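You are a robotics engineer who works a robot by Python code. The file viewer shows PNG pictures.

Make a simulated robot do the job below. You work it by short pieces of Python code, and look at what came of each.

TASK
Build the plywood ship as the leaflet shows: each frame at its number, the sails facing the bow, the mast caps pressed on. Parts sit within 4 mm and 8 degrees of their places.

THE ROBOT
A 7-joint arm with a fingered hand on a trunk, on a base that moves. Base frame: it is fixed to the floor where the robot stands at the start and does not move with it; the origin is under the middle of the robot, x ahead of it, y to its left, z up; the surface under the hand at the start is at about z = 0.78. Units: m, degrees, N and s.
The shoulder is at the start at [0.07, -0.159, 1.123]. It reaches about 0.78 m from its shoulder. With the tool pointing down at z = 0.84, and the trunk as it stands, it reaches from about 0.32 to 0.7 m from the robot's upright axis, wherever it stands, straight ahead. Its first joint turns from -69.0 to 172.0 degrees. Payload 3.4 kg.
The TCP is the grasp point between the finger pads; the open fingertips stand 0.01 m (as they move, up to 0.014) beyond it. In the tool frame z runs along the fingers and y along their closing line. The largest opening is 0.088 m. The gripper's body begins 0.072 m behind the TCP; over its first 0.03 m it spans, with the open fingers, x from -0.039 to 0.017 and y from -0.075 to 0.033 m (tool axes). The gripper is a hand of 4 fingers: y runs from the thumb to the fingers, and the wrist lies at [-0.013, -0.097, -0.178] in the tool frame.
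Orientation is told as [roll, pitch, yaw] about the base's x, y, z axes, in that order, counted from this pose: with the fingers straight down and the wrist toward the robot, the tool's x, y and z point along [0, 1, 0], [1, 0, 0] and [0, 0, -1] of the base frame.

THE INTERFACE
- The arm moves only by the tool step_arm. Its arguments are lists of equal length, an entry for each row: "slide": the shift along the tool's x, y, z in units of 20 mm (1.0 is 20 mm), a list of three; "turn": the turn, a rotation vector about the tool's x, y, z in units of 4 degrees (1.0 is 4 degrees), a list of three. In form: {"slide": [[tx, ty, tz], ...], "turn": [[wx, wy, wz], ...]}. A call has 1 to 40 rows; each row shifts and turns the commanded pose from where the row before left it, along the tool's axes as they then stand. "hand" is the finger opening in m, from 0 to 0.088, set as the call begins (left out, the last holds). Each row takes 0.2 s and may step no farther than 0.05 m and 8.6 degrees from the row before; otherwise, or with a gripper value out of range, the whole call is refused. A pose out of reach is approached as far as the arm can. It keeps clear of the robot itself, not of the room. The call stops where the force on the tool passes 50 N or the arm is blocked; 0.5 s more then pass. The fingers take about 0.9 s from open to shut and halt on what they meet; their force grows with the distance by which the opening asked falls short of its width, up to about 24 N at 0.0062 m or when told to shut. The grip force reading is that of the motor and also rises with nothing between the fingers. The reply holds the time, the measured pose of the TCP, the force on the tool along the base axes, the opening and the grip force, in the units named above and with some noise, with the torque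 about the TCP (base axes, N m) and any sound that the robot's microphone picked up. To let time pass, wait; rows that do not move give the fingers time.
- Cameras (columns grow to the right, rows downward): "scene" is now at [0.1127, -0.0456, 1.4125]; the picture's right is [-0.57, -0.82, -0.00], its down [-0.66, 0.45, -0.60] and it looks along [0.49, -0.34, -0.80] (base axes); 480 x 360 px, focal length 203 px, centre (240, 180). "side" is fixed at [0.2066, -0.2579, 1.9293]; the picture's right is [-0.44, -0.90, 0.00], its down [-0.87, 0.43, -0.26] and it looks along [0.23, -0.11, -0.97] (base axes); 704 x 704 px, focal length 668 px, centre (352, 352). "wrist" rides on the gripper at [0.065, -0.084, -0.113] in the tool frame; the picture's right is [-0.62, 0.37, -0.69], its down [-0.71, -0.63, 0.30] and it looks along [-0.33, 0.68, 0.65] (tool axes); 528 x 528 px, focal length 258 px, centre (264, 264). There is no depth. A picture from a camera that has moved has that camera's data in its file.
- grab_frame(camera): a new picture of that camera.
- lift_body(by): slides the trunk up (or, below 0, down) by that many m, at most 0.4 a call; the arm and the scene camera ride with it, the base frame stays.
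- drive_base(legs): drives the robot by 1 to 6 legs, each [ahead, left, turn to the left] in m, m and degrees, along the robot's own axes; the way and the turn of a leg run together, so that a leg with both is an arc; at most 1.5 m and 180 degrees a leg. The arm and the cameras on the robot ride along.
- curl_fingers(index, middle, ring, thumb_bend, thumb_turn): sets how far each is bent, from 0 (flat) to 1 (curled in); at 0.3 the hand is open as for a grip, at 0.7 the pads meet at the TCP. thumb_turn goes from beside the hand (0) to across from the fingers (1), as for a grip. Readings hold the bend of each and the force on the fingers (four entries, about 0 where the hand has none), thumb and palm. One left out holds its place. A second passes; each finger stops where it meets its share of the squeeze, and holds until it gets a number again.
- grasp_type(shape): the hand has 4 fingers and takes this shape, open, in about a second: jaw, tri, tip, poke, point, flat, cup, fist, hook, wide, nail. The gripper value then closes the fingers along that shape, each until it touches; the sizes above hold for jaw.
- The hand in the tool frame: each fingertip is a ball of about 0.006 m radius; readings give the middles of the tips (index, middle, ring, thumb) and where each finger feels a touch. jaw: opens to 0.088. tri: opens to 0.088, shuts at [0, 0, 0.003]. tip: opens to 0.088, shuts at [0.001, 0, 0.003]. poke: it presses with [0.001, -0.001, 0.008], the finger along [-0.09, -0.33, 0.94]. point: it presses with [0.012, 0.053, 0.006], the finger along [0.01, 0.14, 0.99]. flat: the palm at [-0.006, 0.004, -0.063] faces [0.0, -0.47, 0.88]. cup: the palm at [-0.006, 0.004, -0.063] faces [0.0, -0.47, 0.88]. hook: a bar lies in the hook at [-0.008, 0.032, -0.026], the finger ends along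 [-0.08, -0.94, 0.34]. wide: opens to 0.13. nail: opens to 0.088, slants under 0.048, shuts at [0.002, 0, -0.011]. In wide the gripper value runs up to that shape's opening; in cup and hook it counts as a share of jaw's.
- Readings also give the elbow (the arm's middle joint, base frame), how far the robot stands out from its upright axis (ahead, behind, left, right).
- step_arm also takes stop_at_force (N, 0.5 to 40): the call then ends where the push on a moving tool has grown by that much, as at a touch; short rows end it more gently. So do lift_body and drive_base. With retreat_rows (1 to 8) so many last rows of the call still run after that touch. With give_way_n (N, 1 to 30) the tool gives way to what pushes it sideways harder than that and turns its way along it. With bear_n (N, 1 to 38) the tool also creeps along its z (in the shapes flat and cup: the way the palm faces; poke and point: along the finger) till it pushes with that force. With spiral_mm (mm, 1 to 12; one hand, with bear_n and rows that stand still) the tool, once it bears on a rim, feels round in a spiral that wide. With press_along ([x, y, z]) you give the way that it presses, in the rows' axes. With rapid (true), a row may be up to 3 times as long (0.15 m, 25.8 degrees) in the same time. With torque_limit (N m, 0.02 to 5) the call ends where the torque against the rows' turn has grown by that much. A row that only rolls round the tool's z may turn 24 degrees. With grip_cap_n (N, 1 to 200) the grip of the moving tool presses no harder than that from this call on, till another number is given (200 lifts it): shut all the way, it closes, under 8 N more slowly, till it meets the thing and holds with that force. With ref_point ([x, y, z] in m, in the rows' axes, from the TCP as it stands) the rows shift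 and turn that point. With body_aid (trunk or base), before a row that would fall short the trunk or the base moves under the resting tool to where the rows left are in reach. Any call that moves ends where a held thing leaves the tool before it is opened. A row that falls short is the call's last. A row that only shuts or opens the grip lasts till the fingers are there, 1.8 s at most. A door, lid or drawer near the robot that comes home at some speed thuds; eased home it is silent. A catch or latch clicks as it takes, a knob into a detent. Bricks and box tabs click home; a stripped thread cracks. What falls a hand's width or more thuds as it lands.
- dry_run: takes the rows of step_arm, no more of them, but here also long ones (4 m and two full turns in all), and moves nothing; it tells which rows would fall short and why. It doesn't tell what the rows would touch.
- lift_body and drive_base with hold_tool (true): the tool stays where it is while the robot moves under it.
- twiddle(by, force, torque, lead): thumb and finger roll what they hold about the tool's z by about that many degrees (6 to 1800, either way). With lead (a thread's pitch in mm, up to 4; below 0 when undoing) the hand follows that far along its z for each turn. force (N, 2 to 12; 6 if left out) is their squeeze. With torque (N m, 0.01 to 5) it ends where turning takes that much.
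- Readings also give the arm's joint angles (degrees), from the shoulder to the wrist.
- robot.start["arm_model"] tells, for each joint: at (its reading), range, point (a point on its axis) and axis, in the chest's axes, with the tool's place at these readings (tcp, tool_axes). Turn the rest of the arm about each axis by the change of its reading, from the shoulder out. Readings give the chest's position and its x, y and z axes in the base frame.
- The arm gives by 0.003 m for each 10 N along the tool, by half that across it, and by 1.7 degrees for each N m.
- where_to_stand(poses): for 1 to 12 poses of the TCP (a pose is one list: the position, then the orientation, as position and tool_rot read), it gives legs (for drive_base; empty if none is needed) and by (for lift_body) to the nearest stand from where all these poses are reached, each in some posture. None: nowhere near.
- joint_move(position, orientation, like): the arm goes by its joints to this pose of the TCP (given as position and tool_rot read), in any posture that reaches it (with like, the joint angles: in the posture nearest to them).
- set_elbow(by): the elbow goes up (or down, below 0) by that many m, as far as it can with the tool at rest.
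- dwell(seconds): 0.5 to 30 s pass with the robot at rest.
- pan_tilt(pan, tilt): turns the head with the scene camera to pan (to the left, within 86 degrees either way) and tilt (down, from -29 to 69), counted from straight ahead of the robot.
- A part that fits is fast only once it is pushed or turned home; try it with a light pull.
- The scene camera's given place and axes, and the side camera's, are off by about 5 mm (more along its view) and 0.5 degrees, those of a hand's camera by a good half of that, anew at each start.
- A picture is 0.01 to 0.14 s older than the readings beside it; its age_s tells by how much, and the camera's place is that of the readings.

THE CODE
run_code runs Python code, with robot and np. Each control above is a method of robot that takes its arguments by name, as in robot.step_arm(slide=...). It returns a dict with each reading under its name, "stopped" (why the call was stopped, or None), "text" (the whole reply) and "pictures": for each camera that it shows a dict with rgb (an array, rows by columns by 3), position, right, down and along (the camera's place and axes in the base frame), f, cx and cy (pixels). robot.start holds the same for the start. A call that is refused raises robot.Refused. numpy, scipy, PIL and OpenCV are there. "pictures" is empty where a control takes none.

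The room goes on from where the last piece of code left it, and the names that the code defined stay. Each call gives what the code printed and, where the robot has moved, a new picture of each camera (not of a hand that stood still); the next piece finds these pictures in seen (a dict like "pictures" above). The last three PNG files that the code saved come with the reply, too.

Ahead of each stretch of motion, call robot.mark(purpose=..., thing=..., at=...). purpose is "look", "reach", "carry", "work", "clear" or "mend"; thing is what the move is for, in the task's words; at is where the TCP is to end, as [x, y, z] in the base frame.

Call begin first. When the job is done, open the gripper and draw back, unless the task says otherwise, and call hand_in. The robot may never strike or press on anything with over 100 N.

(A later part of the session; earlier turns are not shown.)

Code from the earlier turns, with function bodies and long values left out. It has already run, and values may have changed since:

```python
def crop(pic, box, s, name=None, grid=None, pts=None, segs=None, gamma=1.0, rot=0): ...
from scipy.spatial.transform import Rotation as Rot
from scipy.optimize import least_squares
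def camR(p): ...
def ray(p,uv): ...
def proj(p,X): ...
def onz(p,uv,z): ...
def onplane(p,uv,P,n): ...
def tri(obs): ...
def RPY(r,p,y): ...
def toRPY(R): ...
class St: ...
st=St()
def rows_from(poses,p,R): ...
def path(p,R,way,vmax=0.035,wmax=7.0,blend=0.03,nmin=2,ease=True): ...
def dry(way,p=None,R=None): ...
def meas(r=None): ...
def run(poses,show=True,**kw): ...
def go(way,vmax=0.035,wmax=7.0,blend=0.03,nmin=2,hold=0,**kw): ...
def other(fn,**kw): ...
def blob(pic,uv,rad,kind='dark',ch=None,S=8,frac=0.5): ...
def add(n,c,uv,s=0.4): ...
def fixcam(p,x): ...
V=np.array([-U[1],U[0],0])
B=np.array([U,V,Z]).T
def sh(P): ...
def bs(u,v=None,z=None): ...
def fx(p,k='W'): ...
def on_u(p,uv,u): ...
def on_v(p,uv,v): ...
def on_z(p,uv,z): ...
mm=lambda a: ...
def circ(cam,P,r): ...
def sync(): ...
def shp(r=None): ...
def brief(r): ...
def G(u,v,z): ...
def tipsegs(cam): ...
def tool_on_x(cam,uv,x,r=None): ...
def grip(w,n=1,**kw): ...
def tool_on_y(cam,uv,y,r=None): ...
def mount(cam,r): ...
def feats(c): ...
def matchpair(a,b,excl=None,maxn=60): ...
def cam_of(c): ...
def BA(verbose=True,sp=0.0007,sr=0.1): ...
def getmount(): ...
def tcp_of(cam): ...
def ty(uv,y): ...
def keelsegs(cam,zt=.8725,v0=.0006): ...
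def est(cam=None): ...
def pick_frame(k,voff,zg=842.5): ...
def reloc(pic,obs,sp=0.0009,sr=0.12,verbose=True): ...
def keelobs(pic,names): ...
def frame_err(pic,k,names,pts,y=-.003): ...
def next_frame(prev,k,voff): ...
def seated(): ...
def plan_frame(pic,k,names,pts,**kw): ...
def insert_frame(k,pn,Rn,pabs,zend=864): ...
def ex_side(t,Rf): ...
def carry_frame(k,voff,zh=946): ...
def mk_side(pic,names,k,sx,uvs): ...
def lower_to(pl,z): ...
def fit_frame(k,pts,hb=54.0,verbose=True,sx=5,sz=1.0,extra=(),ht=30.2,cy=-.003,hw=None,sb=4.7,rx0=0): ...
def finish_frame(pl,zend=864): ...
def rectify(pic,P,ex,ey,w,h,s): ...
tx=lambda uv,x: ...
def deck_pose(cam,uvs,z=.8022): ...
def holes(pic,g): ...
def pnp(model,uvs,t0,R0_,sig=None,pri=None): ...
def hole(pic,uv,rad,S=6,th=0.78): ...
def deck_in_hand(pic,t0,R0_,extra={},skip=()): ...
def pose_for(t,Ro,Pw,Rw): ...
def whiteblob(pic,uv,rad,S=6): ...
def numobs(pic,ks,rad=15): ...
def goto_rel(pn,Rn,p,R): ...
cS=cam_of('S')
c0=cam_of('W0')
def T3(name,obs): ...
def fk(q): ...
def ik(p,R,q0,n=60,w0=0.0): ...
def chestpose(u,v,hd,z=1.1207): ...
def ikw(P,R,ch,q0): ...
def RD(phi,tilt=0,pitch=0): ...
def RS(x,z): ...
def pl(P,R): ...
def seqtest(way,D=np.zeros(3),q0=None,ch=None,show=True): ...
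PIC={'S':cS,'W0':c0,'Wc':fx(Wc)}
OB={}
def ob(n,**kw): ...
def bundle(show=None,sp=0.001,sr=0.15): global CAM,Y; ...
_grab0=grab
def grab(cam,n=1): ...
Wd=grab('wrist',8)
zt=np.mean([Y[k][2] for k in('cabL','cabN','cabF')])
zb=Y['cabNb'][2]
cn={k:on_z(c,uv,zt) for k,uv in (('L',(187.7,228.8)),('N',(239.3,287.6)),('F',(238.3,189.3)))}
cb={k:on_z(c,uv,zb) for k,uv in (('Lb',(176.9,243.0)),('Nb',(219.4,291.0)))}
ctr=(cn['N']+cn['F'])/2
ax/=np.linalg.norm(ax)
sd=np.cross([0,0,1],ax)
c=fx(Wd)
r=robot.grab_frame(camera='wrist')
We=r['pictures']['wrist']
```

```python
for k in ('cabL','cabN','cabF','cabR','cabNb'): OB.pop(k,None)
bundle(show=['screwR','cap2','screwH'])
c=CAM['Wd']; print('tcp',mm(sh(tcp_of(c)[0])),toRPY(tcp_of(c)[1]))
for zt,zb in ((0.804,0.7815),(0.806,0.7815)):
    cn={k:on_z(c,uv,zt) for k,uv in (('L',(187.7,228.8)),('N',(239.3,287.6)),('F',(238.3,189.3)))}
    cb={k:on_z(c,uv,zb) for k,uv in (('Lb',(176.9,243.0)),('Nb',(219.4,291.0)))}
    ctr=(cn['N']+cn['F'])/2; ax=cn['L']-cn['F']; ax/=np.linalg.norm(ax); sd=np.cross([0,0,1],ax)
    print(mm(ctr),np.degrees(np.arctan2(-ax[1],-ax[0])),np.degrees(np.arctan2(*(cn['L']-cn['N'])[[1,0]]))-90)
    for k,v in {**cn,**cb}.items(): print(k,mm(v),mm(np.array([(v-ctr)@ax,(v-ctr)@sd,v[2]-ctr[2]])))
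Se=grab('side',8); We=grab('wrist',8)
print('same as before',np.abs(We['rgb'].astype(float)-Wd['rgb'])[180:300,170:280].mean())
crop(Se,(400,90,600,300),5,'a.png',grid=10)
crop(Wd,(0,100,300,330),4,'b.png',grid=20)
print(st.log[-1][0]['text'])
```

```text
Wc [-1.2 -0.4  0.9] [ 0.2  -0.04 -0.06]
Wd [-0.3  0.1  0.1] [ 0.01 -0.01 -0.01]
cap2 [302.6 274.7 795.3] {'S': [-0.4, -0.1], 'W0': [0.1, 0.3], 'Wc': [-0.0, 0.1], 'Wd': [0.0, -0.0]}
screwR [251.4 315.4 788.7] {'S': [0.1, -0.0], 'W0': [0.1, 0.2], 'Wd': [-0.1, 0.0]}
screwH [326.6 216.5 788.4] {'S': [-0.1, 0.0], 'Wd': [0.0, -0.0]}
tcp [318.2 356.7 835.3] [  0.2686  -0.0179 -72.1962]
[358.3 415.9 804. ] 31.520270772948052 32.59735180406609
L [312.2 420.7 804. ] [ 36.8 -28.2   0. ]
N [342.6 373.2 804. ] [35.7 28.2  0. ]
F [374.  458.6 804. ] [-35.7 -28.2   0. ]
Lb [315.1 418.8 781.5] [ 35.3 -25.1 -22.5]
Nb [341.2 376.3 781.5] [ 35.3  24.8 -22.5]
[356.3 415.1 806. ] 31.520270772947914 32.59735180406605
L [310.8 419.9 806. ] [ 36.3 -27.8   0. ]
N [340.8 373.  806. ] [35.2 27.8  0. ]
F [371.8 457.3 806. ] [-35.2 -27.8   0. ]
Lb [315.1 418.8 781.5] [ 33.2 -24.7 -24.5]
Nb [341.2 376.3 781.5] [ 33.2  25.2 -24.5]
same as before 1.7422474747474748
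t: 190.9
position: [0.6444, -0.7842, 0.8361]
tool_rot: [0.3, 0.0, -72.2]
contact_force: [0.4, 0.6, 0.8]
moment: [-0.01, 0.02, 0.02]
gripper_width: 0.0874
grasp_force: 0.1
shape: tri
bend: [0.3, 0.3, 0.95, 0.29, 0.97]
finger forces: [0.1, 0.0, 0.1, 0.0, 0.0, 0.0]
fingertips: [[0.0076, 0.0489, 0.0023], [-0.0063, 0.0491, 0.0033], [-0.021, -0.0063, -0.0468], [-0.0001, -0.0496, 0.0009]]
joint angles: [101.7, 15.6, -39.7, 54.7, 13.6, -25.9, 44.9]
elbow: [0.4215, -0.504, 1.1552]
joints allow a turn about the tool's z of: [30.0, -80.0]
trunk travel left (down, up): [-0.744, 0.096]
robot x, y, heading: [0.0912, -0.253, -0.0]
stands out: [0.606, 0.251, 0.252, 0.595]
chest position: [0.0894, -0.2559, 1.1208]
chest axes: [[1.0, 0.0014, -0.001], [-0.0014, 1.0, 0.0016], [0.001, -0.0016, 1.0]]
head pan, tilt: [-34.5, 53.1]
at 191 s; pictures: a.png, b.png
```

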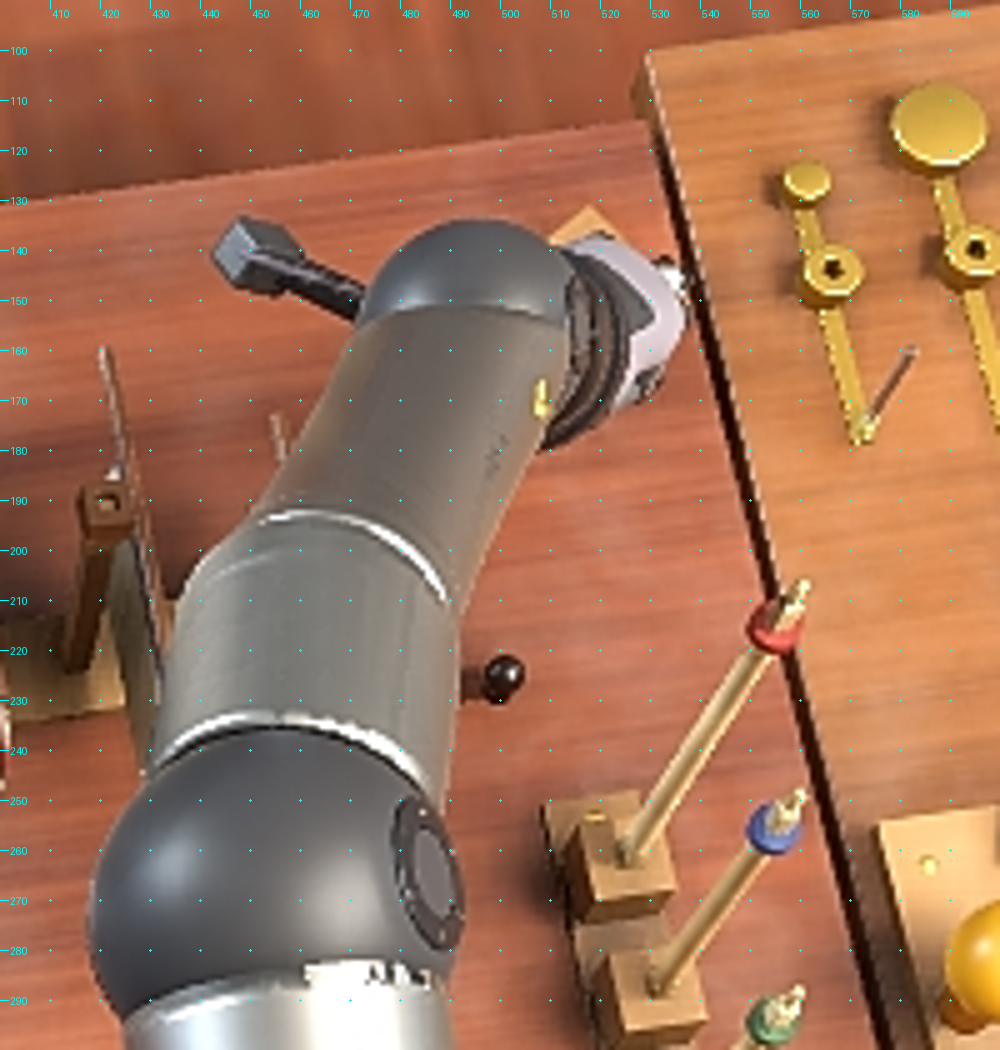

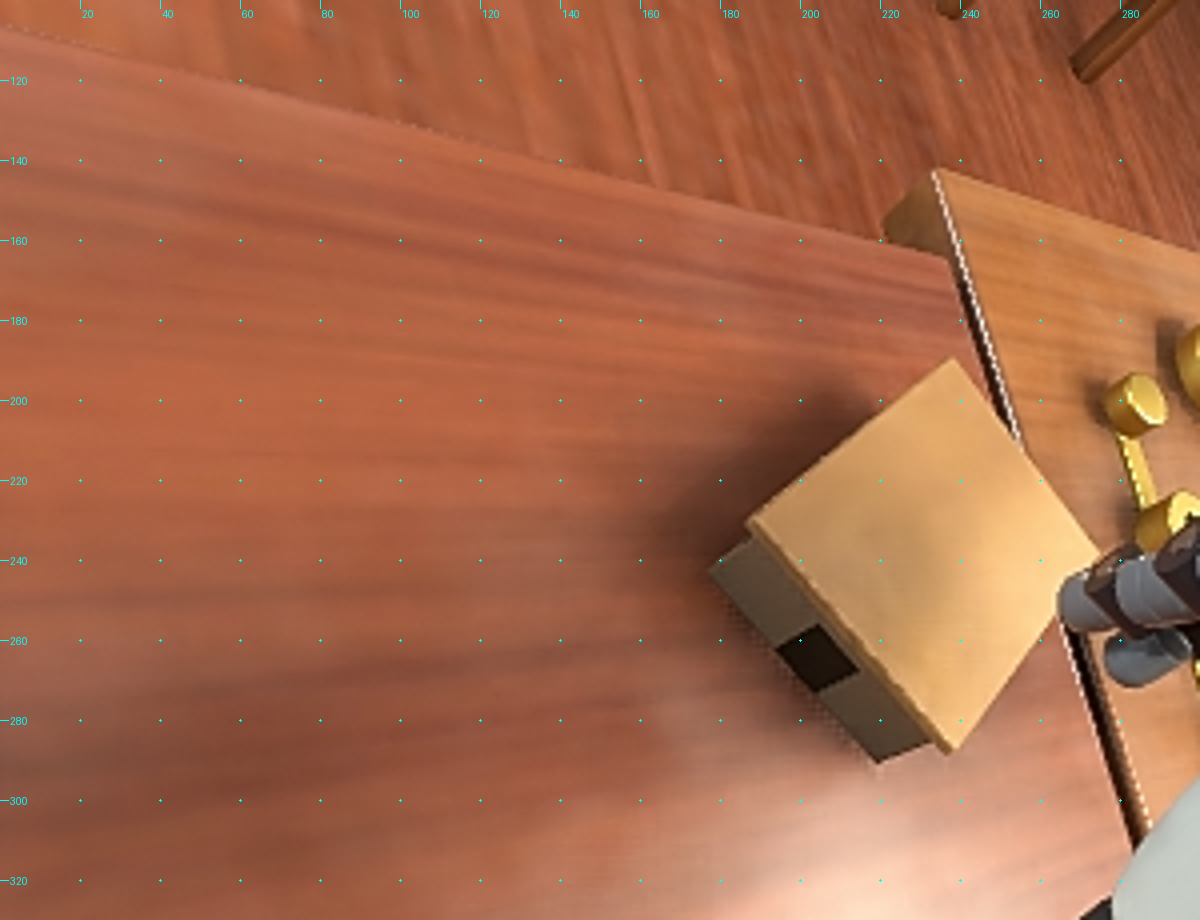

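```python
T3('neighbour corner',[(cS,(530,101)),(CAM['Wd'],(233.5,142.5))]); T3('cabF',[(cS,(517.7,130.5)),(CAM['Wd'],(238.3,189.3))])
robot.mark(purpose='mend',thing='cabin',at=G(357.3,415.5,830).tolist())
d=B@np.array([0.010,0.075,0])
r=robot.drive_base(legs=[[float(d[0]),float(d[1]),0]]); st.last=r; sync(); brief(r); print(r['robot x, y, heading'],r['joint angles'])
way=[(G(357.3,415.5,828),RD(32))]
dry(way+[(G(357.3,415.5,790),RD(32))])
go(way,vmax=0.03,hold=1)
Wd2=grab('wrist',8)
crop(Wd2,(0,0,528,528),2,'a.png',grid=50)
```

```text
neighbour corner [418.  535.8 778.2] [[-0.3, -0.4], [0.1, 0.3]]
cabF [369.7 455.9 807.8] [[-0.0, -0.2], [-0.0, 0.1]]
t 193.0 stop None | ship [327.1 430.5 837.6] rot [0.3, 0.0, -72.2] err [0. 0. 0.] F [ 1.   0.6 -0.1] M [ 0.01 -0.01  0.02] w 0.0874 g 0.1 ff [0.0, 0.0, 0.1, 0.1, 0.0, 0.0]
[0.1557, -0.2795, 0.0] [101.8, 15.6, -39.7, 54.9, 13.6, -25.7, 44.9]
every row is in reach
fingertips at the last pose, as now bent (base frame): [[0.707, -0.884, 0.787], [0.693, -0.889, 0.786], [0.666, -0.838, 0.836], [0.676, -0.79, 0.788]]
t 194.0 stop None | ship [356.8 415.4 826.7] rot [-0.3, -0.2, -75.8] err [-0.5 -0.1 -1.3] F [ 0.2  0.8 -0.4] M [-0.03 -0.02 -0.06] w 0.0874 g 0.1 ff [0.0, 0.0, 0.0, 0.0, 0.0, 0.0]
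at 194 s; pictures: scene, wrist, side, a.png
```

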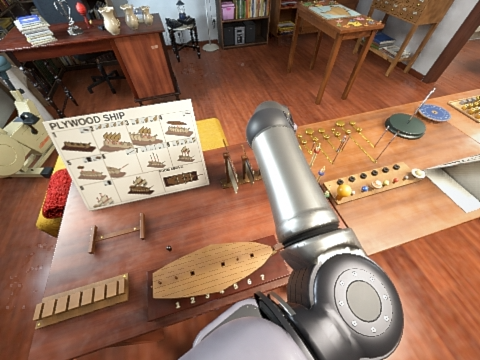

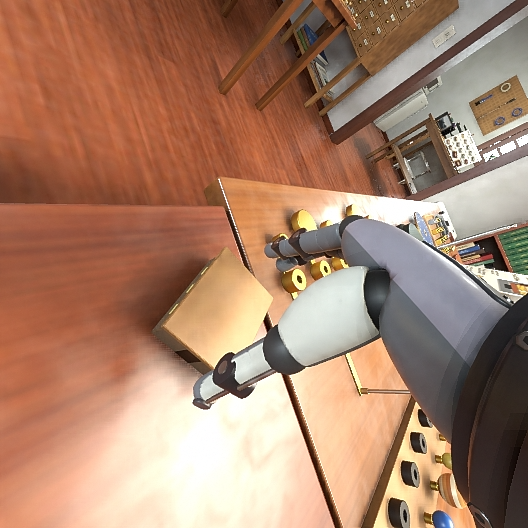

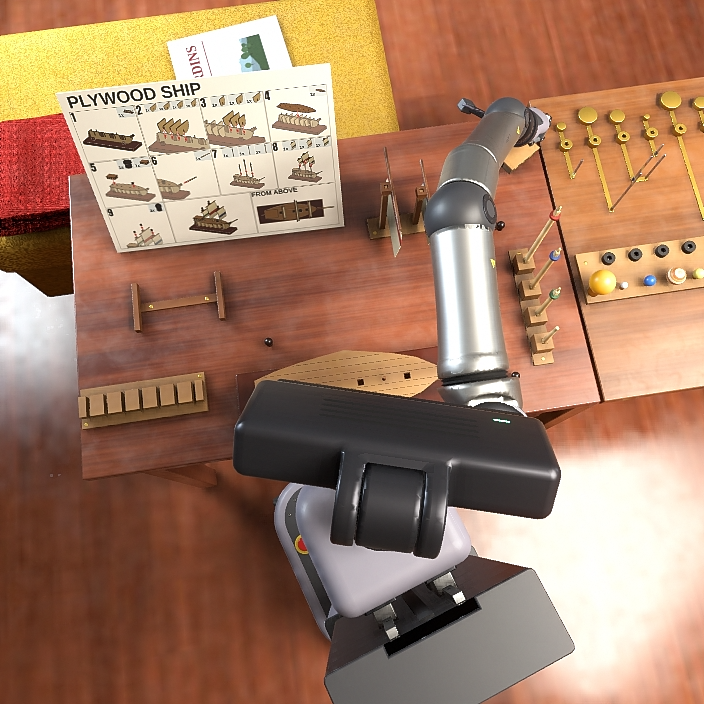

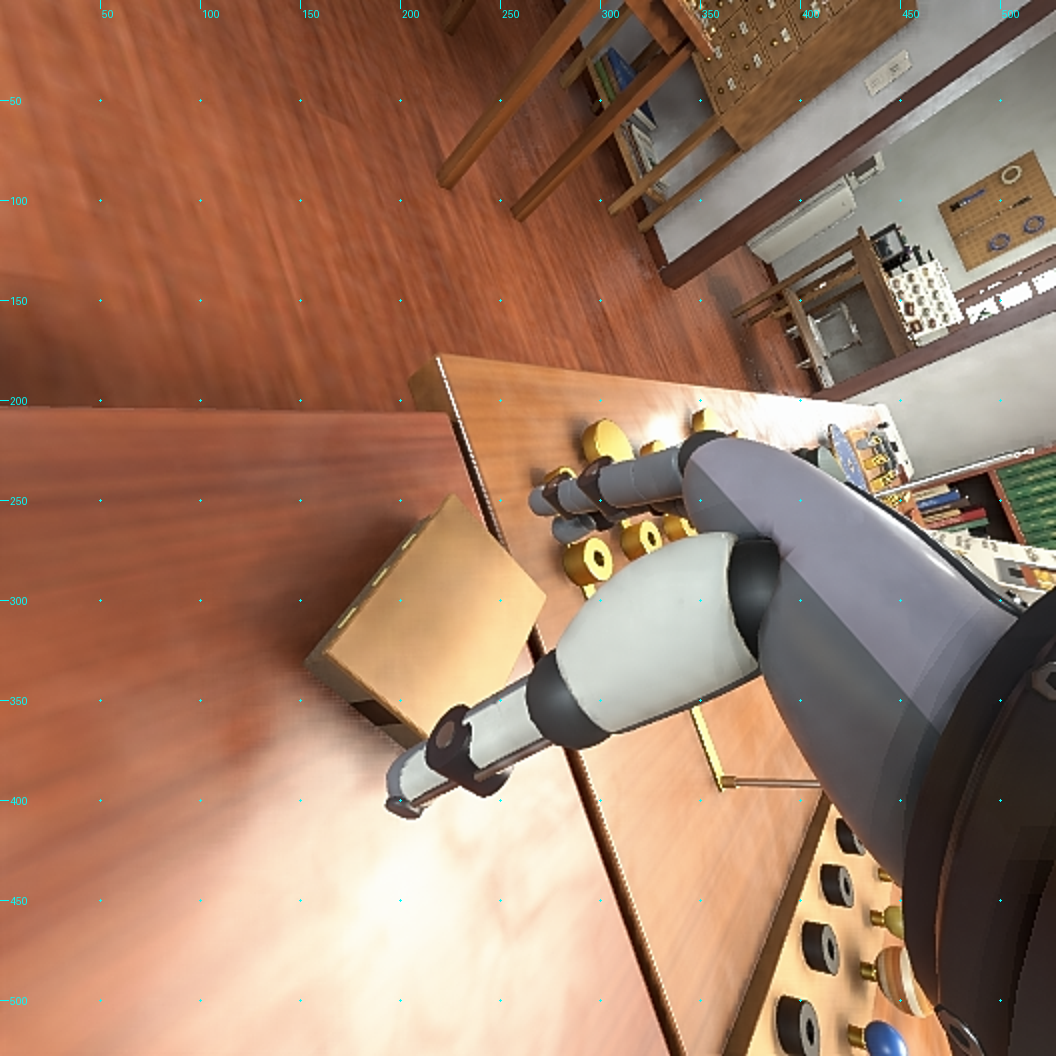

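```python
crop(Wd2,(145,238,285,388),8,'a.png',grid=10,gamma=0.9)
```

```text
at 194 s; pictures: a.png
```

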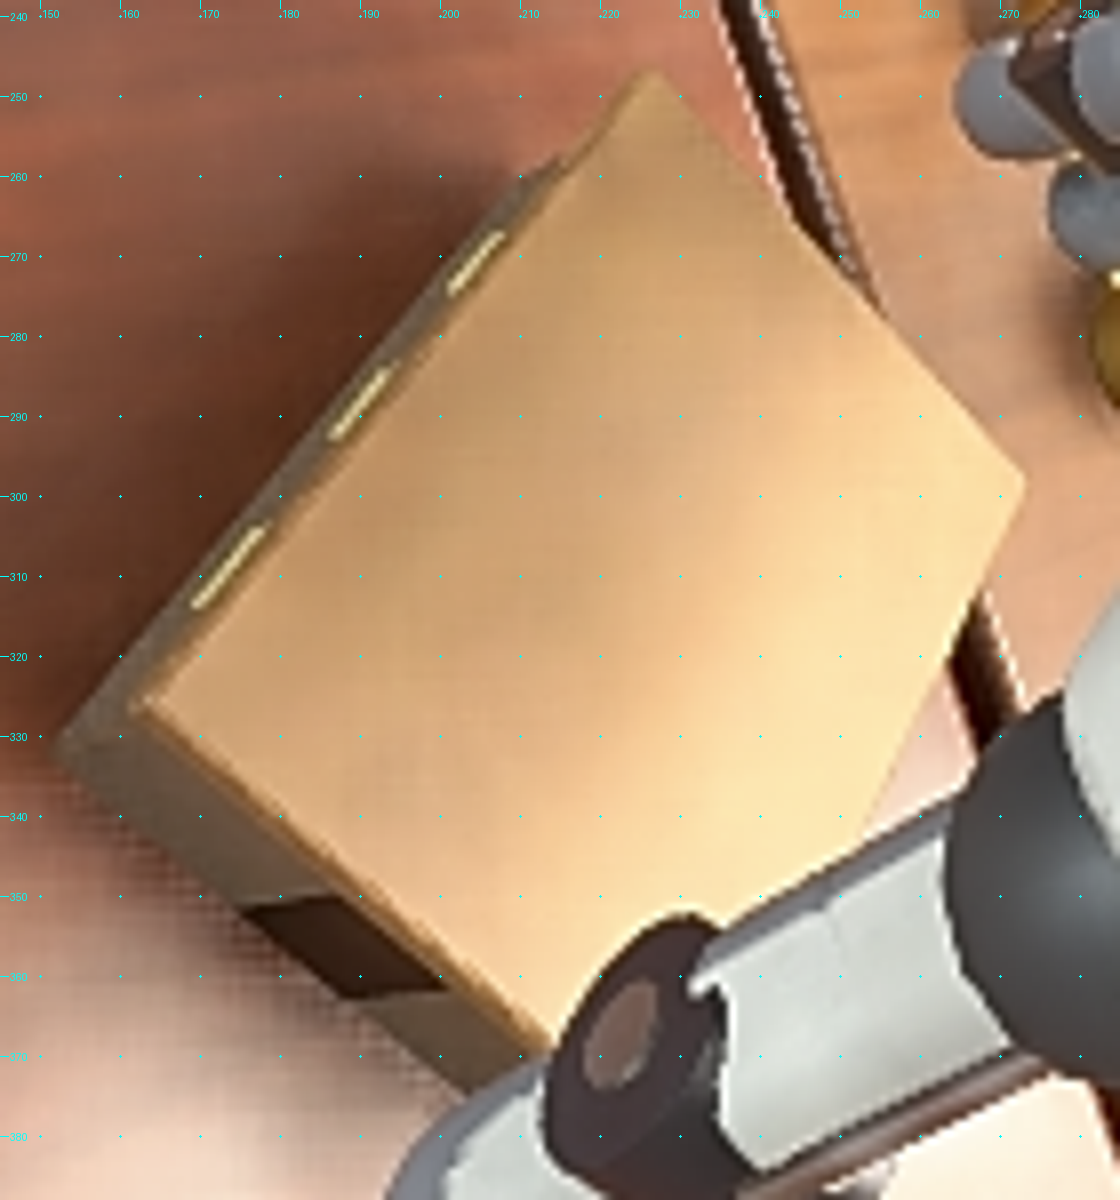

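```python
def cabmodel(a,b,a2,b2,h):
    # origin: middle of the underside, x toward the door
    return {'L':np.array([a,-b,h]),'N':np.array([a,b,h]),'F':np.array([-a,-b,h]),'R':np.array([-a,b,h]),'Lb':np.array([a2,-b2,0]),'Nb':np.array([a2,b2,0]),'Fb':np.array([-a2,-b2,0]),'Rb':np.array([-a2,b2,0])}
oldv=[(cS,{'L':(478.2,183.8),'N':(499.6,204.2),'R':(526.4,179.7),'F':(504.7,160.2),'Nb':(496.8,207.5)}),(c0,{'L':(274.3,292.6),'Nb':(265.7,313.5)}),(CAM['Wc'],{'N':(277.9,291.4),'R':(302.7,287),'Nb':(268.2,292.5)})]
newv=[(cS,{'F':(517.7,130.5)}),(CAM['Wd'],{'L':(187.7,228.8),'N':(239.3,287.6),'F':(238.3,189.3),'Lb':(176.9,243.0),'Nb':(219.4,291.0)})]
d2={'L':(163.0,325.3),'F':(226.6,246.1),'R':(273.4,297.9),'Lb':(151.3,331.8)}
def place(M,u,v,z,yaw): 
    R=B@Rot.from_euler('z',yaw,degrees=True).as_matrix(); return {k:G(u,v,z)+R@m for k,m in M.items()}
def res(x):
    M=cabmodel(*x[:5]/1000); e=[x[12:]/np.array([.001]*3+[.0026]*3)]
    for views,P in ((oldv,place(M,x[6],x[7],x[5],x[8])),(newv+[(fixcam(fx(Wd2),x[12:]),d2)],place(M,x[9],x[10],x[5],x[11]))):
        for c,o in views:
            for k,uv in o.items(): e.append((proj(c,P[k])-uv)/0.35)
    return np.concatenate(e)
s=least_squares(res,np.array([36,28,33,25,24,781.5,320,356,215.5,357,415,212]+[0]*6),x_scale=[1]*12+[.001]*6,loss='soft_l1')
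print(s.x[:12].round(1),np.sqrt(np.diag(np.linalg.inv(s.jac.T@s.jac)))[:12].round(2),np.abs(s.fun).max())
cx=s.x.copy(); CM=cabmodel(*cx[:5]/1000)
c=fixcam(fx(Wd2),s.x[12:]); p,R=tcp_of(c); print('tcp',mm(sh(p)),toRPY(R),'cabin in tool',mm(R.T@(G(cx[9],cx[10],cx[5])-p)))
```

```text
[ 35.8  27.8  34.1  24.8  23.2 781.9 320.  355.4 215.1 356.8 415.5 211.9] [0.22 0.17 0.46 0.2  0.69 0.91 0.44 0.58 0.36 0.69 0.32 0.19] 3.5534371316153432
tcp [354.7 412.6 826.7] [ -0.1818   0.0154 -75.8676] cabin in tool [ 1.5  3.4 44.8]
at 194 s; pictures: none, as the robot has not moved
```

```python
robot.mark(purpose='reach',thing='cabin',at=G(357,416,795).tolist())
pt=st.p+st.R@np.array([0.001,0.0025,0.0315])
go([(st.p+st.R@np.array([0.001,0.0025,0.008]),st.R),(pt,st.R)],vmax=0.018,blend=0.005)
r=grip(0.05,n=2,grip_cap_n=9)
print(r['fingertips'],r.get('touch'))
Wg=grab('wrist',6)
crop(Wg,(120,200,360,440),4.5,'a.png',grid=10,gamma=0.9)
```

```text
t 195.1 stop None | ship [358.3 417.3 795.5] rot [-0.3, -0.2, -75.8] err [-0.6 -0.3 -1. ] F [ 0.5 -0.5 -0.5] M [ 0.02 -0.02  0.01] w 0.0874 g 0.0 ff [0.0, 0.0, 0.1, 0.0, 0.0, 0.0]
t 196.4 stop None | ship [358.4 417.4 795.4] rot [-0.3, -0.2, -75.8] err [-0.5 -0.3 -1.1] F [-0.3 -0.2  0.8] M [ 0.02 -0.03 -0.01] w 0.0735 g 9.0 ff [2.5, 4.0, 0.0, 0.0, 6.3, 0.1]
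    {'mean force': [-0.14, 0.15, 0.44], 'touch': [[0.0066, 0.0354, -0.0077], [-0.007, 0.0342, 0.0025], None, [-0.0005, -0.0361, -0.0079]]}
[[0.007, 0.0414, 0.004], [-0.0076, 0.0372, 0.0028], [-0.0212, -0.0061, -0.0507], [-0.0005, -0.0416, 0.0025]] [[0.0066, 0.0354, -0.0077], [-0.007, 0.0342, 0.0025], None, [-0.0005, -0.0361, -0.0079]]
at 196 s; pictures: scene, wrist, side, a.png
```

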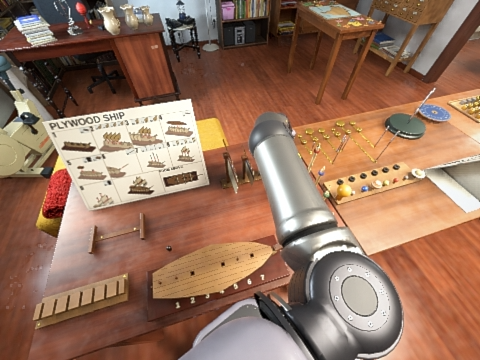

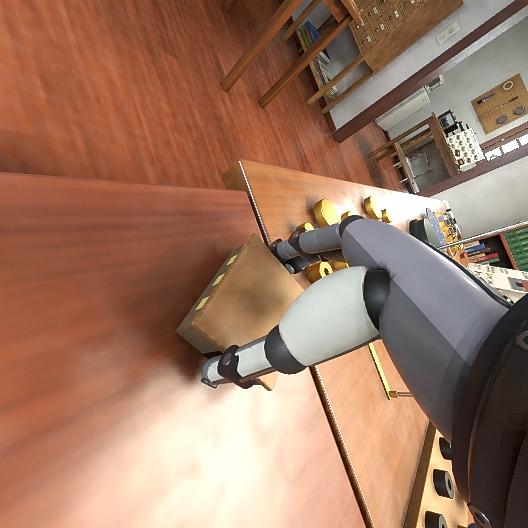

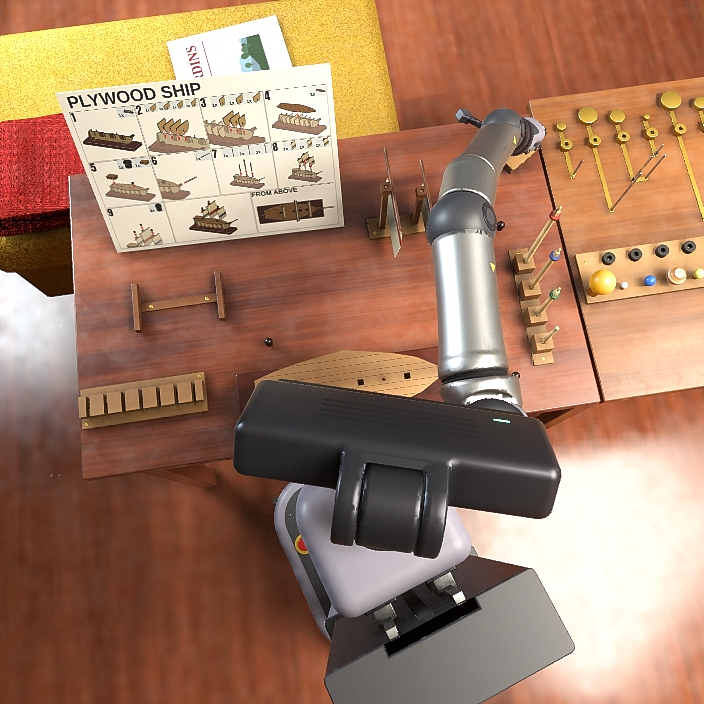

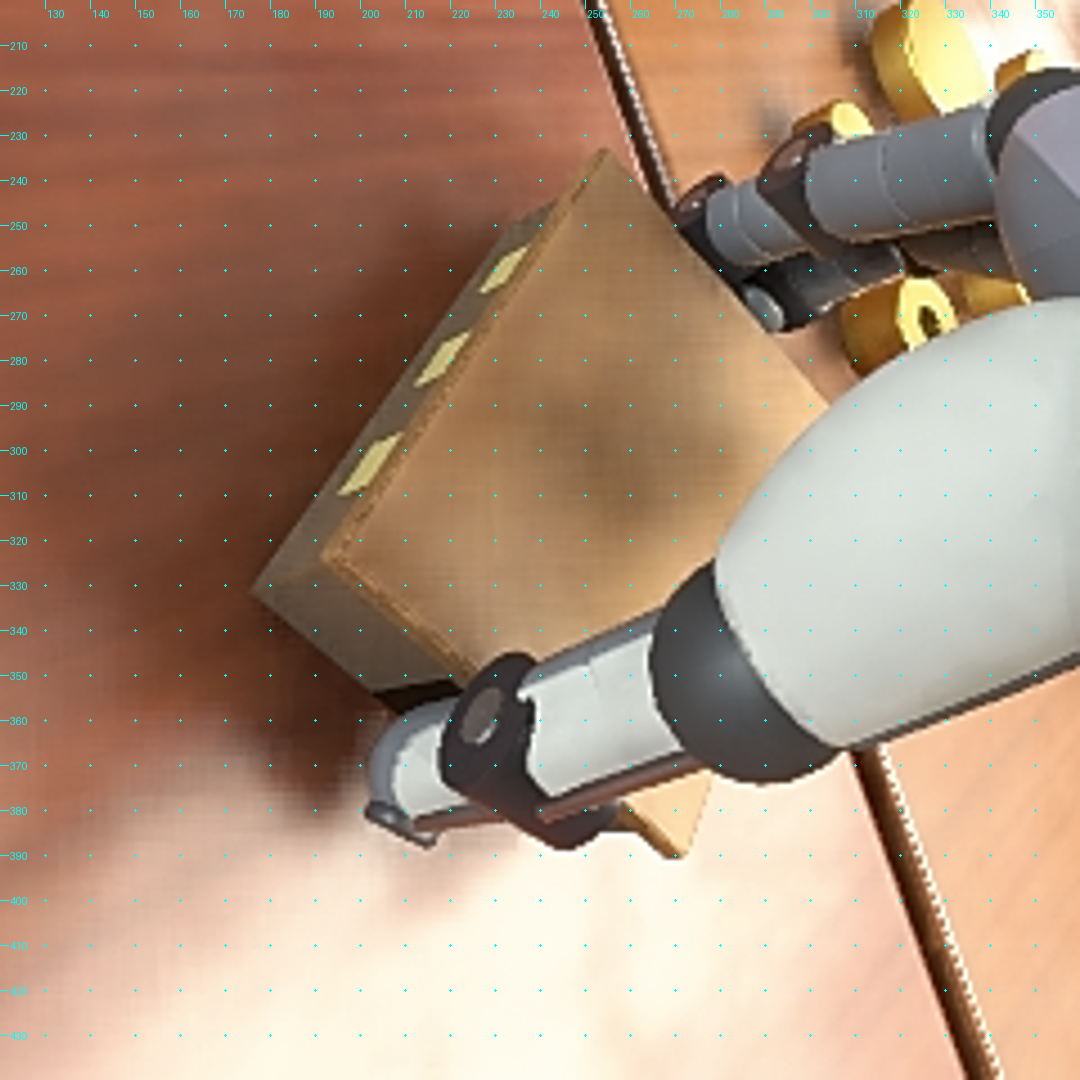

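```python
def RH(psi,pitch=0):
    "side grip, index finger on top, fingers pointing along psi"
    a=np.radians(psi); return RS([0,0,1],[np.cos(a),np.sin(a),0])@Rot.from_euler('y',-pitch,degrees=True).as_matrix()
Rb=Rot.from_rotvec(V*np.radians(65)).as_matrix()
def wayB(psi=120):
    return [(G(-133,0,940),RD(180)),(G(-133,0,890),RD(180)),(G(-133,0,950),RD(170)),(G(223,207,900),RD(80)),(G(223,207,793),RD(80)),(G(200,180,900),RD(90)),(G(38,0,930),RD(120)),(G(38,0,888),RD(120)),(G(38,0,960),RD(110)),
    (G(350,0,930),RH(psi,30)),(G(328,41,865),RH(psi)),(G(328,41,910),RH(psi)),(G(260,0,935),Rb@RH(psi)),(G(215,0,912),Rb@RH(psi)),(G(260,-50,940),Rb@RH(psi)),(G(350,50,900),RH(psi)),(G(328,91,880),RH(psi)),(G(328,91,990),RH(psi)),(G(200,-50,990),RH(psi)),(G(-76,0,980),RH(psi)),(G(-76,0,945),RH(psi)),(G(76,0,945),RH(psi)),(G(328,191,990),RH(psi)),(G(328,191,880),RH(psi))]
ch0=np.array(st.last['chest position']); print(mm(sh(ch0)),st.last['joint angles'])
p_keep,R_keep=st.p.copy(),st.R.copy()
for stand in [(0,-450),(40,-480)]:
    D=G(*stand,0)-ch0*[1,1,0]; print(stand)
    q=seqtest([(st.p+D+[0,0,0.17],st.R),(G(200,200,980),RD(70))]+wayB(),D)
```

```text
[  -3.7 -259.9 1120.7] [94.3, 19.5, -39.7, 49.2, 14.8, -25.4, 48.2]
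(0, -450)
[363. 228. 966.] [119.  16. -46.  59.  11. -36.  40.] 0.0 elbow [ 145.  -76. 1230.] wrist [ 287.  166. 1144.]
[200. 200. 980.] [141.   8. -26.  90.   3. -15.  13.] 0.0 elbow [ 118. -134. 1318.] wrist [ 179.  105. 1158.]
[-133.    0.  940.] [131.  32.  37. 108. -30. -25. -46.] 0.0 elbow [ 191. -102. 1265.] wrist [ -36.   12. 1118.]
[-133.    0.  890.] [124.  30.  36. 107. -32. -19. -48.] 0.0 elbow [ 180.  -86. 1240.] wrist [ -36.   13. 1068.]
[-133.    0.  950.] [138.  27.  31. 112. -27. -17. -36.] 0.0 elbow [ 178. -119. 1294.] wrist [ -35.   -4. 1128.]
[223. 207. 900.] [133.  24. -19.  87.  -2.  -5.  -0.] 0.0 elbow [ 179. -105. 1274.] wrist [ 218.  109. 1078.]
[223. 207. 793.] [115.  28. -11.  79.  -2.   4.  -0.] 0.0 elbow [ 186.  -72. 1200.] wrist [218. 109. 971.]
[200. 180. 900.] [139.  28. -16.  95.  -9.  -2.  -7.] 0.0 elbow [ 204. -122. 1288.] wrist [ 212.   83. 1078.]
[ 38.   0. 930.] [161.  16.  -7. 138. -14.  13. -13.] 0.0 elbow [ 171. -201. 1364.] wrist [  97.  -78. 1108.]
[ 38.   0. 888.] [151.  17.  -6. 137. -15.  22. -14.] 0.0 elbow [ 161. -162. 1340.] wrist [  97.  -78. 1066.]
[ 38.   0. 960.] [167.   8.  -6. 139.  -4.  10.  -7.] 0.0 elbow [ 138. -237. 1384.] wrist [  83.  -87. 1138.]
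[350.  -0. 930.] [170.  44. -70. 132. -47.  61.  70.] 0.1 elbow [ 319. -229. 1297.] wrist [ 346. -187. 1008.]
[328.  41. 865.] [170.  82. -62. 109. -58.  80.  72.] 0.1 elbow [ 390. -234. 1131.] wrist [ 333. -162.  852.]
[328.  41. 910.] [170.  72. -63. 117. -54.  81.  74.] 0.1 elbow [ 381. -228. 1179.] wrist [ 333. -162.  897.]
[260.  -0. 935.] [170.  70. -61. 136. -52.  84. 124.] 0.2 elbow [ 378. -226. 1189.] wrist [ 251. -203.  925.]
[215.   0. 912.] [170.  83. -56. 136. -52.  85. 111.] 0.0 elbow [ 389. -232. 1130.] wrist [ 206. -202.  902.]
[260. -50. 940.] [165.  68. -67. 142. -59.  95. 126.] 0.0 elbow [ 374. -221. 1195.] wrist [ 251. -252.  930.]
[350.  50. 900.] [159.  72. -55. 110. -54.  82.  80.] 0.0 elbow [ 376. -215. 1174.] wrist [ 355. -152.  888.]
[328.  91. 880.] [161.  82. -45. 105. -54.  72.  71.] 0.0 elbow [ 386. -224. 1134.] wrist [ 333. -112.  868.]
[328.  91. 990.] [167.  55. -53. 120. -44.  74.  81.] 0.0 elbow [ 344. -213. 1253.] wrist [ 333. -112.  978.]
[200. -50. 990.] [163.  59. -59. 144. -51. 106.  56.] 67.2 elbow [ 353. -210. 1233.] wrist [ 247. -220.  959.]
[-76.  -0. 980.] [170. 147. -46. 135. -69.  81. -31.] 111.4 elbow [ 263. -316.  875.] wrist [ -15. -232.  916.]
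[-76.  -0. 945.] [170. 147. -47. 130. -71.  80. -23.] 97.8 elbow [ 263. -316.  875.] wrist [ -17. -229.  888.]
[ 76.   0. 945.] [155. 126. -24. 143. -60.  77.  -1.] 0.2 elbow [ 352. -315.  952.] wrist [  81. -202.  932.]
[328. 191. 990.] [127. 106.  35. 101. -43.  30.  33.] 0.1 elbow [ 398. -284. 1065.] wrist [333. -12. 978.]
[328. 191. 880.] [162. 108. -12.  85. -66.  39.  56.] 0.0 elbow [ 380. -255. 1025.] wrist [333. -12. 868.]
(40, -480)
[403. 198. 966.] [119.  16. -46.  59.  11. -36.  40.] 0.0 elbow [ 185. -106. 1230.] wrist [ 327.  136. 1144.]
[200. 200. 980.] [134.   4. -25.  81.   6. -20.  18.] 0.0 elbow [ 130. -149. 1297.] wrist [ 179.  105. 1158.]
[-133.    0.  940.] [124.  24.  42.  95. -26. -29. -48.] 0.0 elbow [ 191. -117. 1252.] wrist [ -36.   12. 1118.]
[-133.    0.  890.] [118.  24.  41.  94. -27. -24. -50.] 0.0 elbow [ 183. -104. 1225.] wrist [ -36.   13. 1068.]
[-133.    0.  950.] [131.  21.  36.  99. -24. -21. -37.] 0.0 elbow [ 181. -133. 1279.] wrist [ -35.   -4. 1128.]
[223. 207. 900.] [127.  17. -17.  79.   2. -10.   3.] 0.0 elbow [ 184. -120. 1258.] wrist [ 218.  109. 1078.]
[223. 207. 793.] [110.  20. -11.  71.   3.  -1.   4.] 0.0 elbow [ 187.  -91. 1183.] wrist [218. 109. 971.]
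[200. 180. 900.] [133.  22. -12.  88.  -4.  -5.  -4.] 0.0 elbow [ 207. -134. 1276.] wrist [ 212.   83. 1078.]
[ 38.   0. 930.] [155.  11.   0. 129. -10.  10. -10.] 0.0 elbow [ 175. -212. 1357.] wrist [  97.  -78. 1108.]
[ 38.   0. 888.] [146.  11.   0. 128. -10.  18. -10.] 0.0 elbow [ 164. -180. 1333.] wrist [  97.  -78. 1066.]
[ 38.   0. 960.] [161.   2.  -0. 131.   0.   7.  -4.] 0.0 elbow [ 142. -249. 1376.] wrist [  83.  -87. 1138.]
[350.  -0. 930.] [170.  46. -59. 134. -35.  59.  60.] 0.2 elbow [ 360. -255. 1294.] wrist [ 346. -187. 1008.]
[328.  41. 865.] [168.  87. -51. 110. -55.  75.  62.] 0.1 elbow [ 430. -263. 1110.] wrist [ 333. -162.  852.]
[328.  41. 910.] [169.  76. -52. 118. -50.  77.  65.] 0.0 elbow [ 423. -255. 1161.] wrist [ 333. -162.  898.]
[260.  -0. 935.] [170.  78. -50. 136. -45.  80. 113.] 0.2 elbow [ 424. -256. 1156.] wrist [ 251. -203.  925.]
[215.   0. 912.] [170.  93. -46. 134. -47.  80.  98.] 0.0 elbow [ 428. -266. 1083.] wrist [ 206. -202.  902.]
[260. -50. 940.] [163.  73. -54. 143. -51.  91. 116.] 0.0 elbow [ 419. -249. 1171.] wrist [ 251. -252.  930.]
[350.  50. 900.] [157.  75. -44. 112. -50.  77.  71.] 0.0 elbow [ 418. -242. 1160.] wrist [ 355. -152.  888.]
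[328.  91. 880.] [158.  89. -32. 105. -53.  66.  59.] 0.0 elbow [ 428. -261. 1102.] wrist [ 333. -112.  868.]
[328.  91. 990.] [164.  59. -41. 120. -37.  71.  71.] 0.1 elbow [ 388. -235. 1238.] wrist [ 333. -112.  978.]
[200. -50. 990.] [159.  67. -40. 144. -42. 103.  45.] 67.1 elbow [ 402. -232. 1200.] wrist [ 237. -216.  958.]
[-76.  -0. 980.] [170. 147. -46. 130. -67.  79. -34.] 177.1 elbow [ 303. -345.  875.] wrist [  25. -252.  890.]
[-76.  -0. 945.] [170. 147. -47. 125. -69.  78. -26.] 164.8 elbow [ 303. -346.  875.] wrist [  26. -250.  862.]
[ 76.   0. 945.] [166. 141. -27. 137. -59.  71. -13.] 0.0 elbow [ 336. -343.  897.] wrist [  81. -202.  932.]
[328. 191. 990.] [161. 112.  10.  99. -32.  30.  12.] 0.1 elbow [ 419. -289. 1019.] wrist [333. -12. 978.]
[328. 191. 880.] [170. 131.   2.  83. -67.  21.  29.] 25.1 elbow [ 371. -302.  938.] wrist [337. -23. 856.]
at 196 s; pictures: none, as the robot has not moved
```

```python
robot.mark(purpose='carry',thing='cabin',at=G(-133,0,890).tolist())
p0=st.p.copy()
way=[(p0+[0,0,0.05],st.R),(G(335,400,950),RD(38)),(G(165,335,990),RD(80))]
dry(way)
r=go(way,vmax=0.035,blend=[0.03,0.05])
Wh=grab('wrist',4)
crop(Wh,(120,200,360,440),4.5,'a.png',grid=10,gamma=0.9)
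```

```text
every row is in reach
fingertips at the last pose, as now bent (base frame): [[0.711, -0.644, 0.985], [0.701, -0.655, 0.986], [0.655, -0.646, 1.039], [0.634, -0.611, 0.986]]
t 199.6 stop None | ship [164.9 335.6 989.6] rot [0.0, 0.0, -28.2] err [-0.1  0.6 -0.4] F [-0.7  0.1 -0.2] M [-0.01  0.02 -0.01] w 0.0729 g 9.4 ff [2.1, 4.7, 0.0, 0.1, 7.1, 0.1]
    {'touch': [[0.0072, 0.0361, -0.0073], [-0.0076, 0.035, 0.0028], None, [0.0007, -0.0361, -0.0082]]}
at 200 s; pictures: scene, wrist, side, a.png
```

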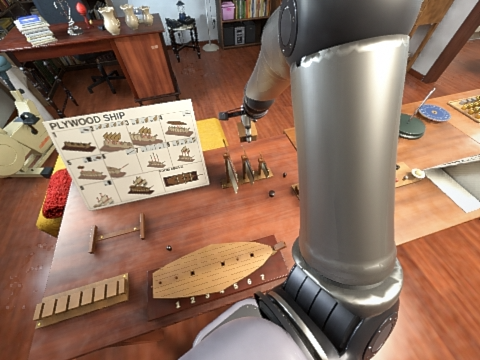

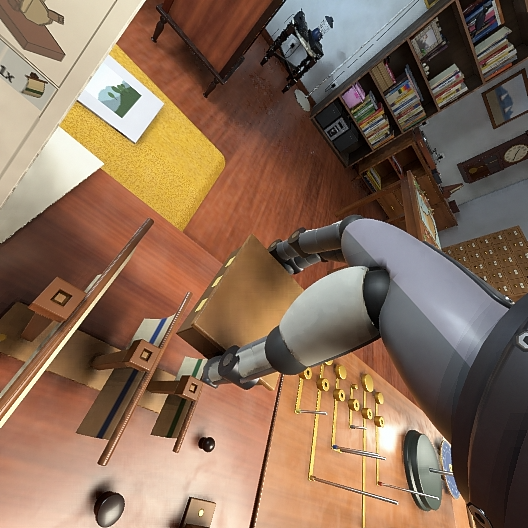

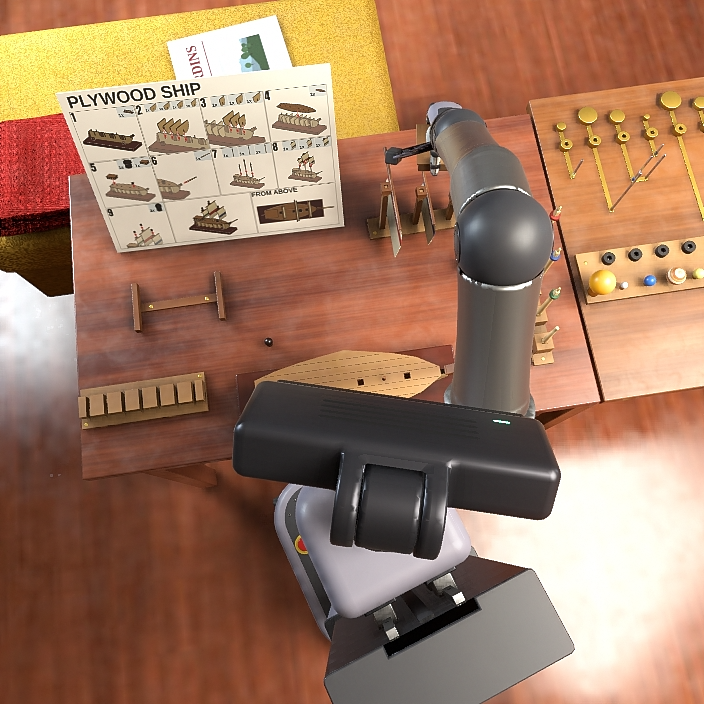

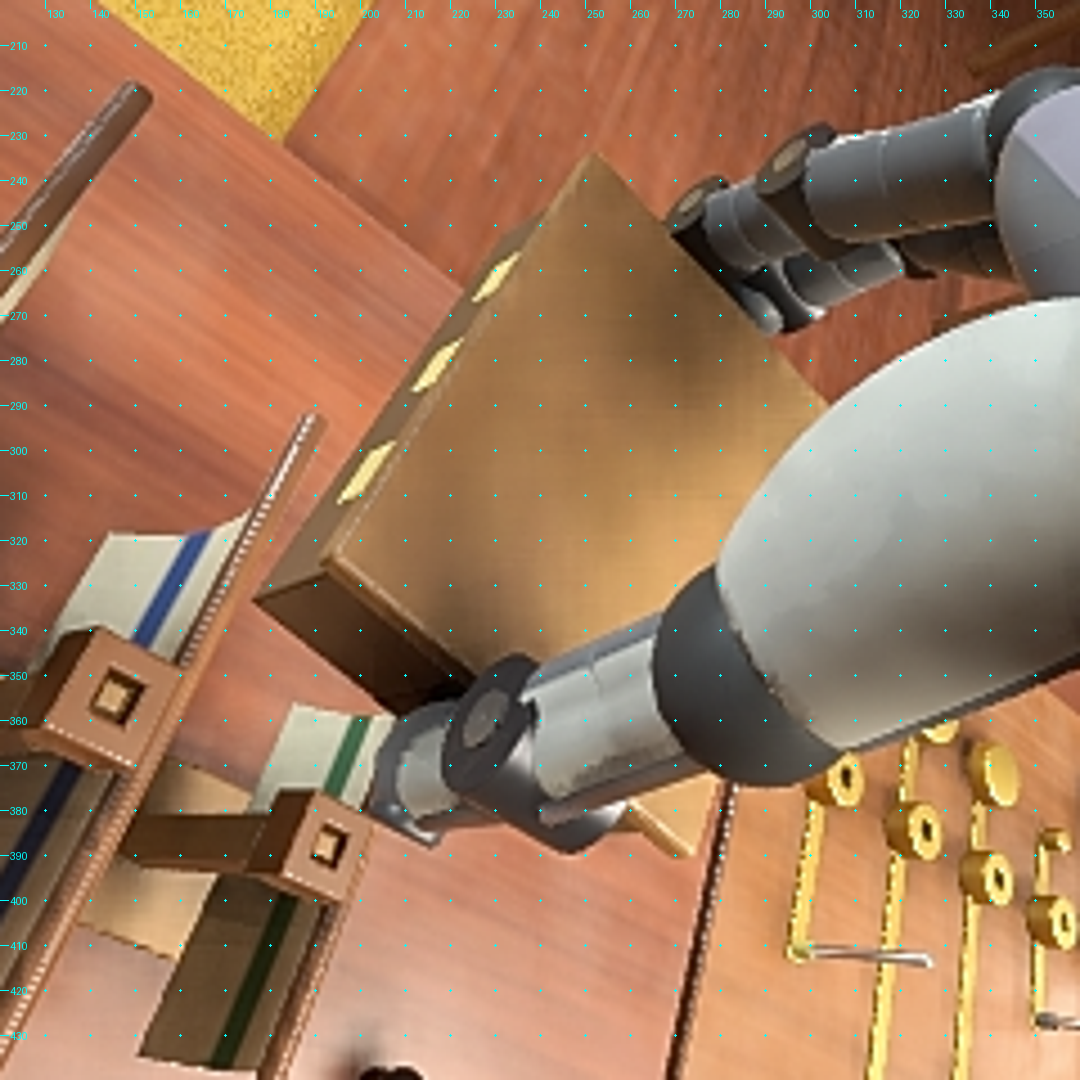

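```python
Wh=grab('wrist',12)
d=B@np.array([0.026,-0.175,0])
r=robot.drive_base(legs=[[float(d[0]),float(d[1]),0]]); st.last=r; sync(); brief(r); print(r['robot x, y, heading'],r['joint angles'])
Wi=grab('wrist',12)
way=[(G(-40,40,975),RD(150)),(G(-133,0.7,945),RD(180)),(G(-133,0.7,922),RD(180))]
dry(way)
r=go(way,vmax=0.04,wmax=8,blend=[0.06,0.015],hold=1)
Wj=grab('wrist',10); Sj=grab('side',8)
crop(Wj,(0,0,528,528),2,'a.png',grid=50)
```

```text
t 201.5 stop None | ship [193.5 158.5 990.4] rot [0.1, 0.0, -28.3] err [0. 0. 0.] F [-0.9 -0.6 -0.5] M [-0.02  0.03 -0.01] w 0.0719 g 8.9 ff [2.1, 4.9, 0.0, 0.1, 7.0, 0.1]
    {'touch': [[0.0079, 0.0364, -0.0051], [-0.0072, 0.0339, 0.003], None, [-0.0002, -0.0357, -0.0087]]}
[-0.0197, -0.2525, 0.2] [153.0, 8.5, -22.3, 107.0, -3.6, -8.1, 8.9]
every row is in reach
fingertips at the last pose, as now bent (base frame): [[0.45, -0.204, 0.916], [0.464, -0.21, 0.916], [0.464, -0.254, 0.975], [0.433, -0.283, 0.917]]
t 205.3 stop None | ship [-134.6    1.6  920.4] rot [0.0, 0.1, 72.2] err [-1.6  0.9 -1.6] F [-0.  -0.2 -0.7] M [ 0.   -0.01  0.04] w 0.0719 g 8.8 ff [2.5, 4.4, 0.0, 0.1, 6.6, 0.0]
    {'touch': [[0.0083, 0.0363, -0.005], [-0.0078, 0.0337, 0.0035], None, [-0.0002, -0.0358, -0.0069]]}
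at 205 s; pictures: scene, wrist, side, a.png
```

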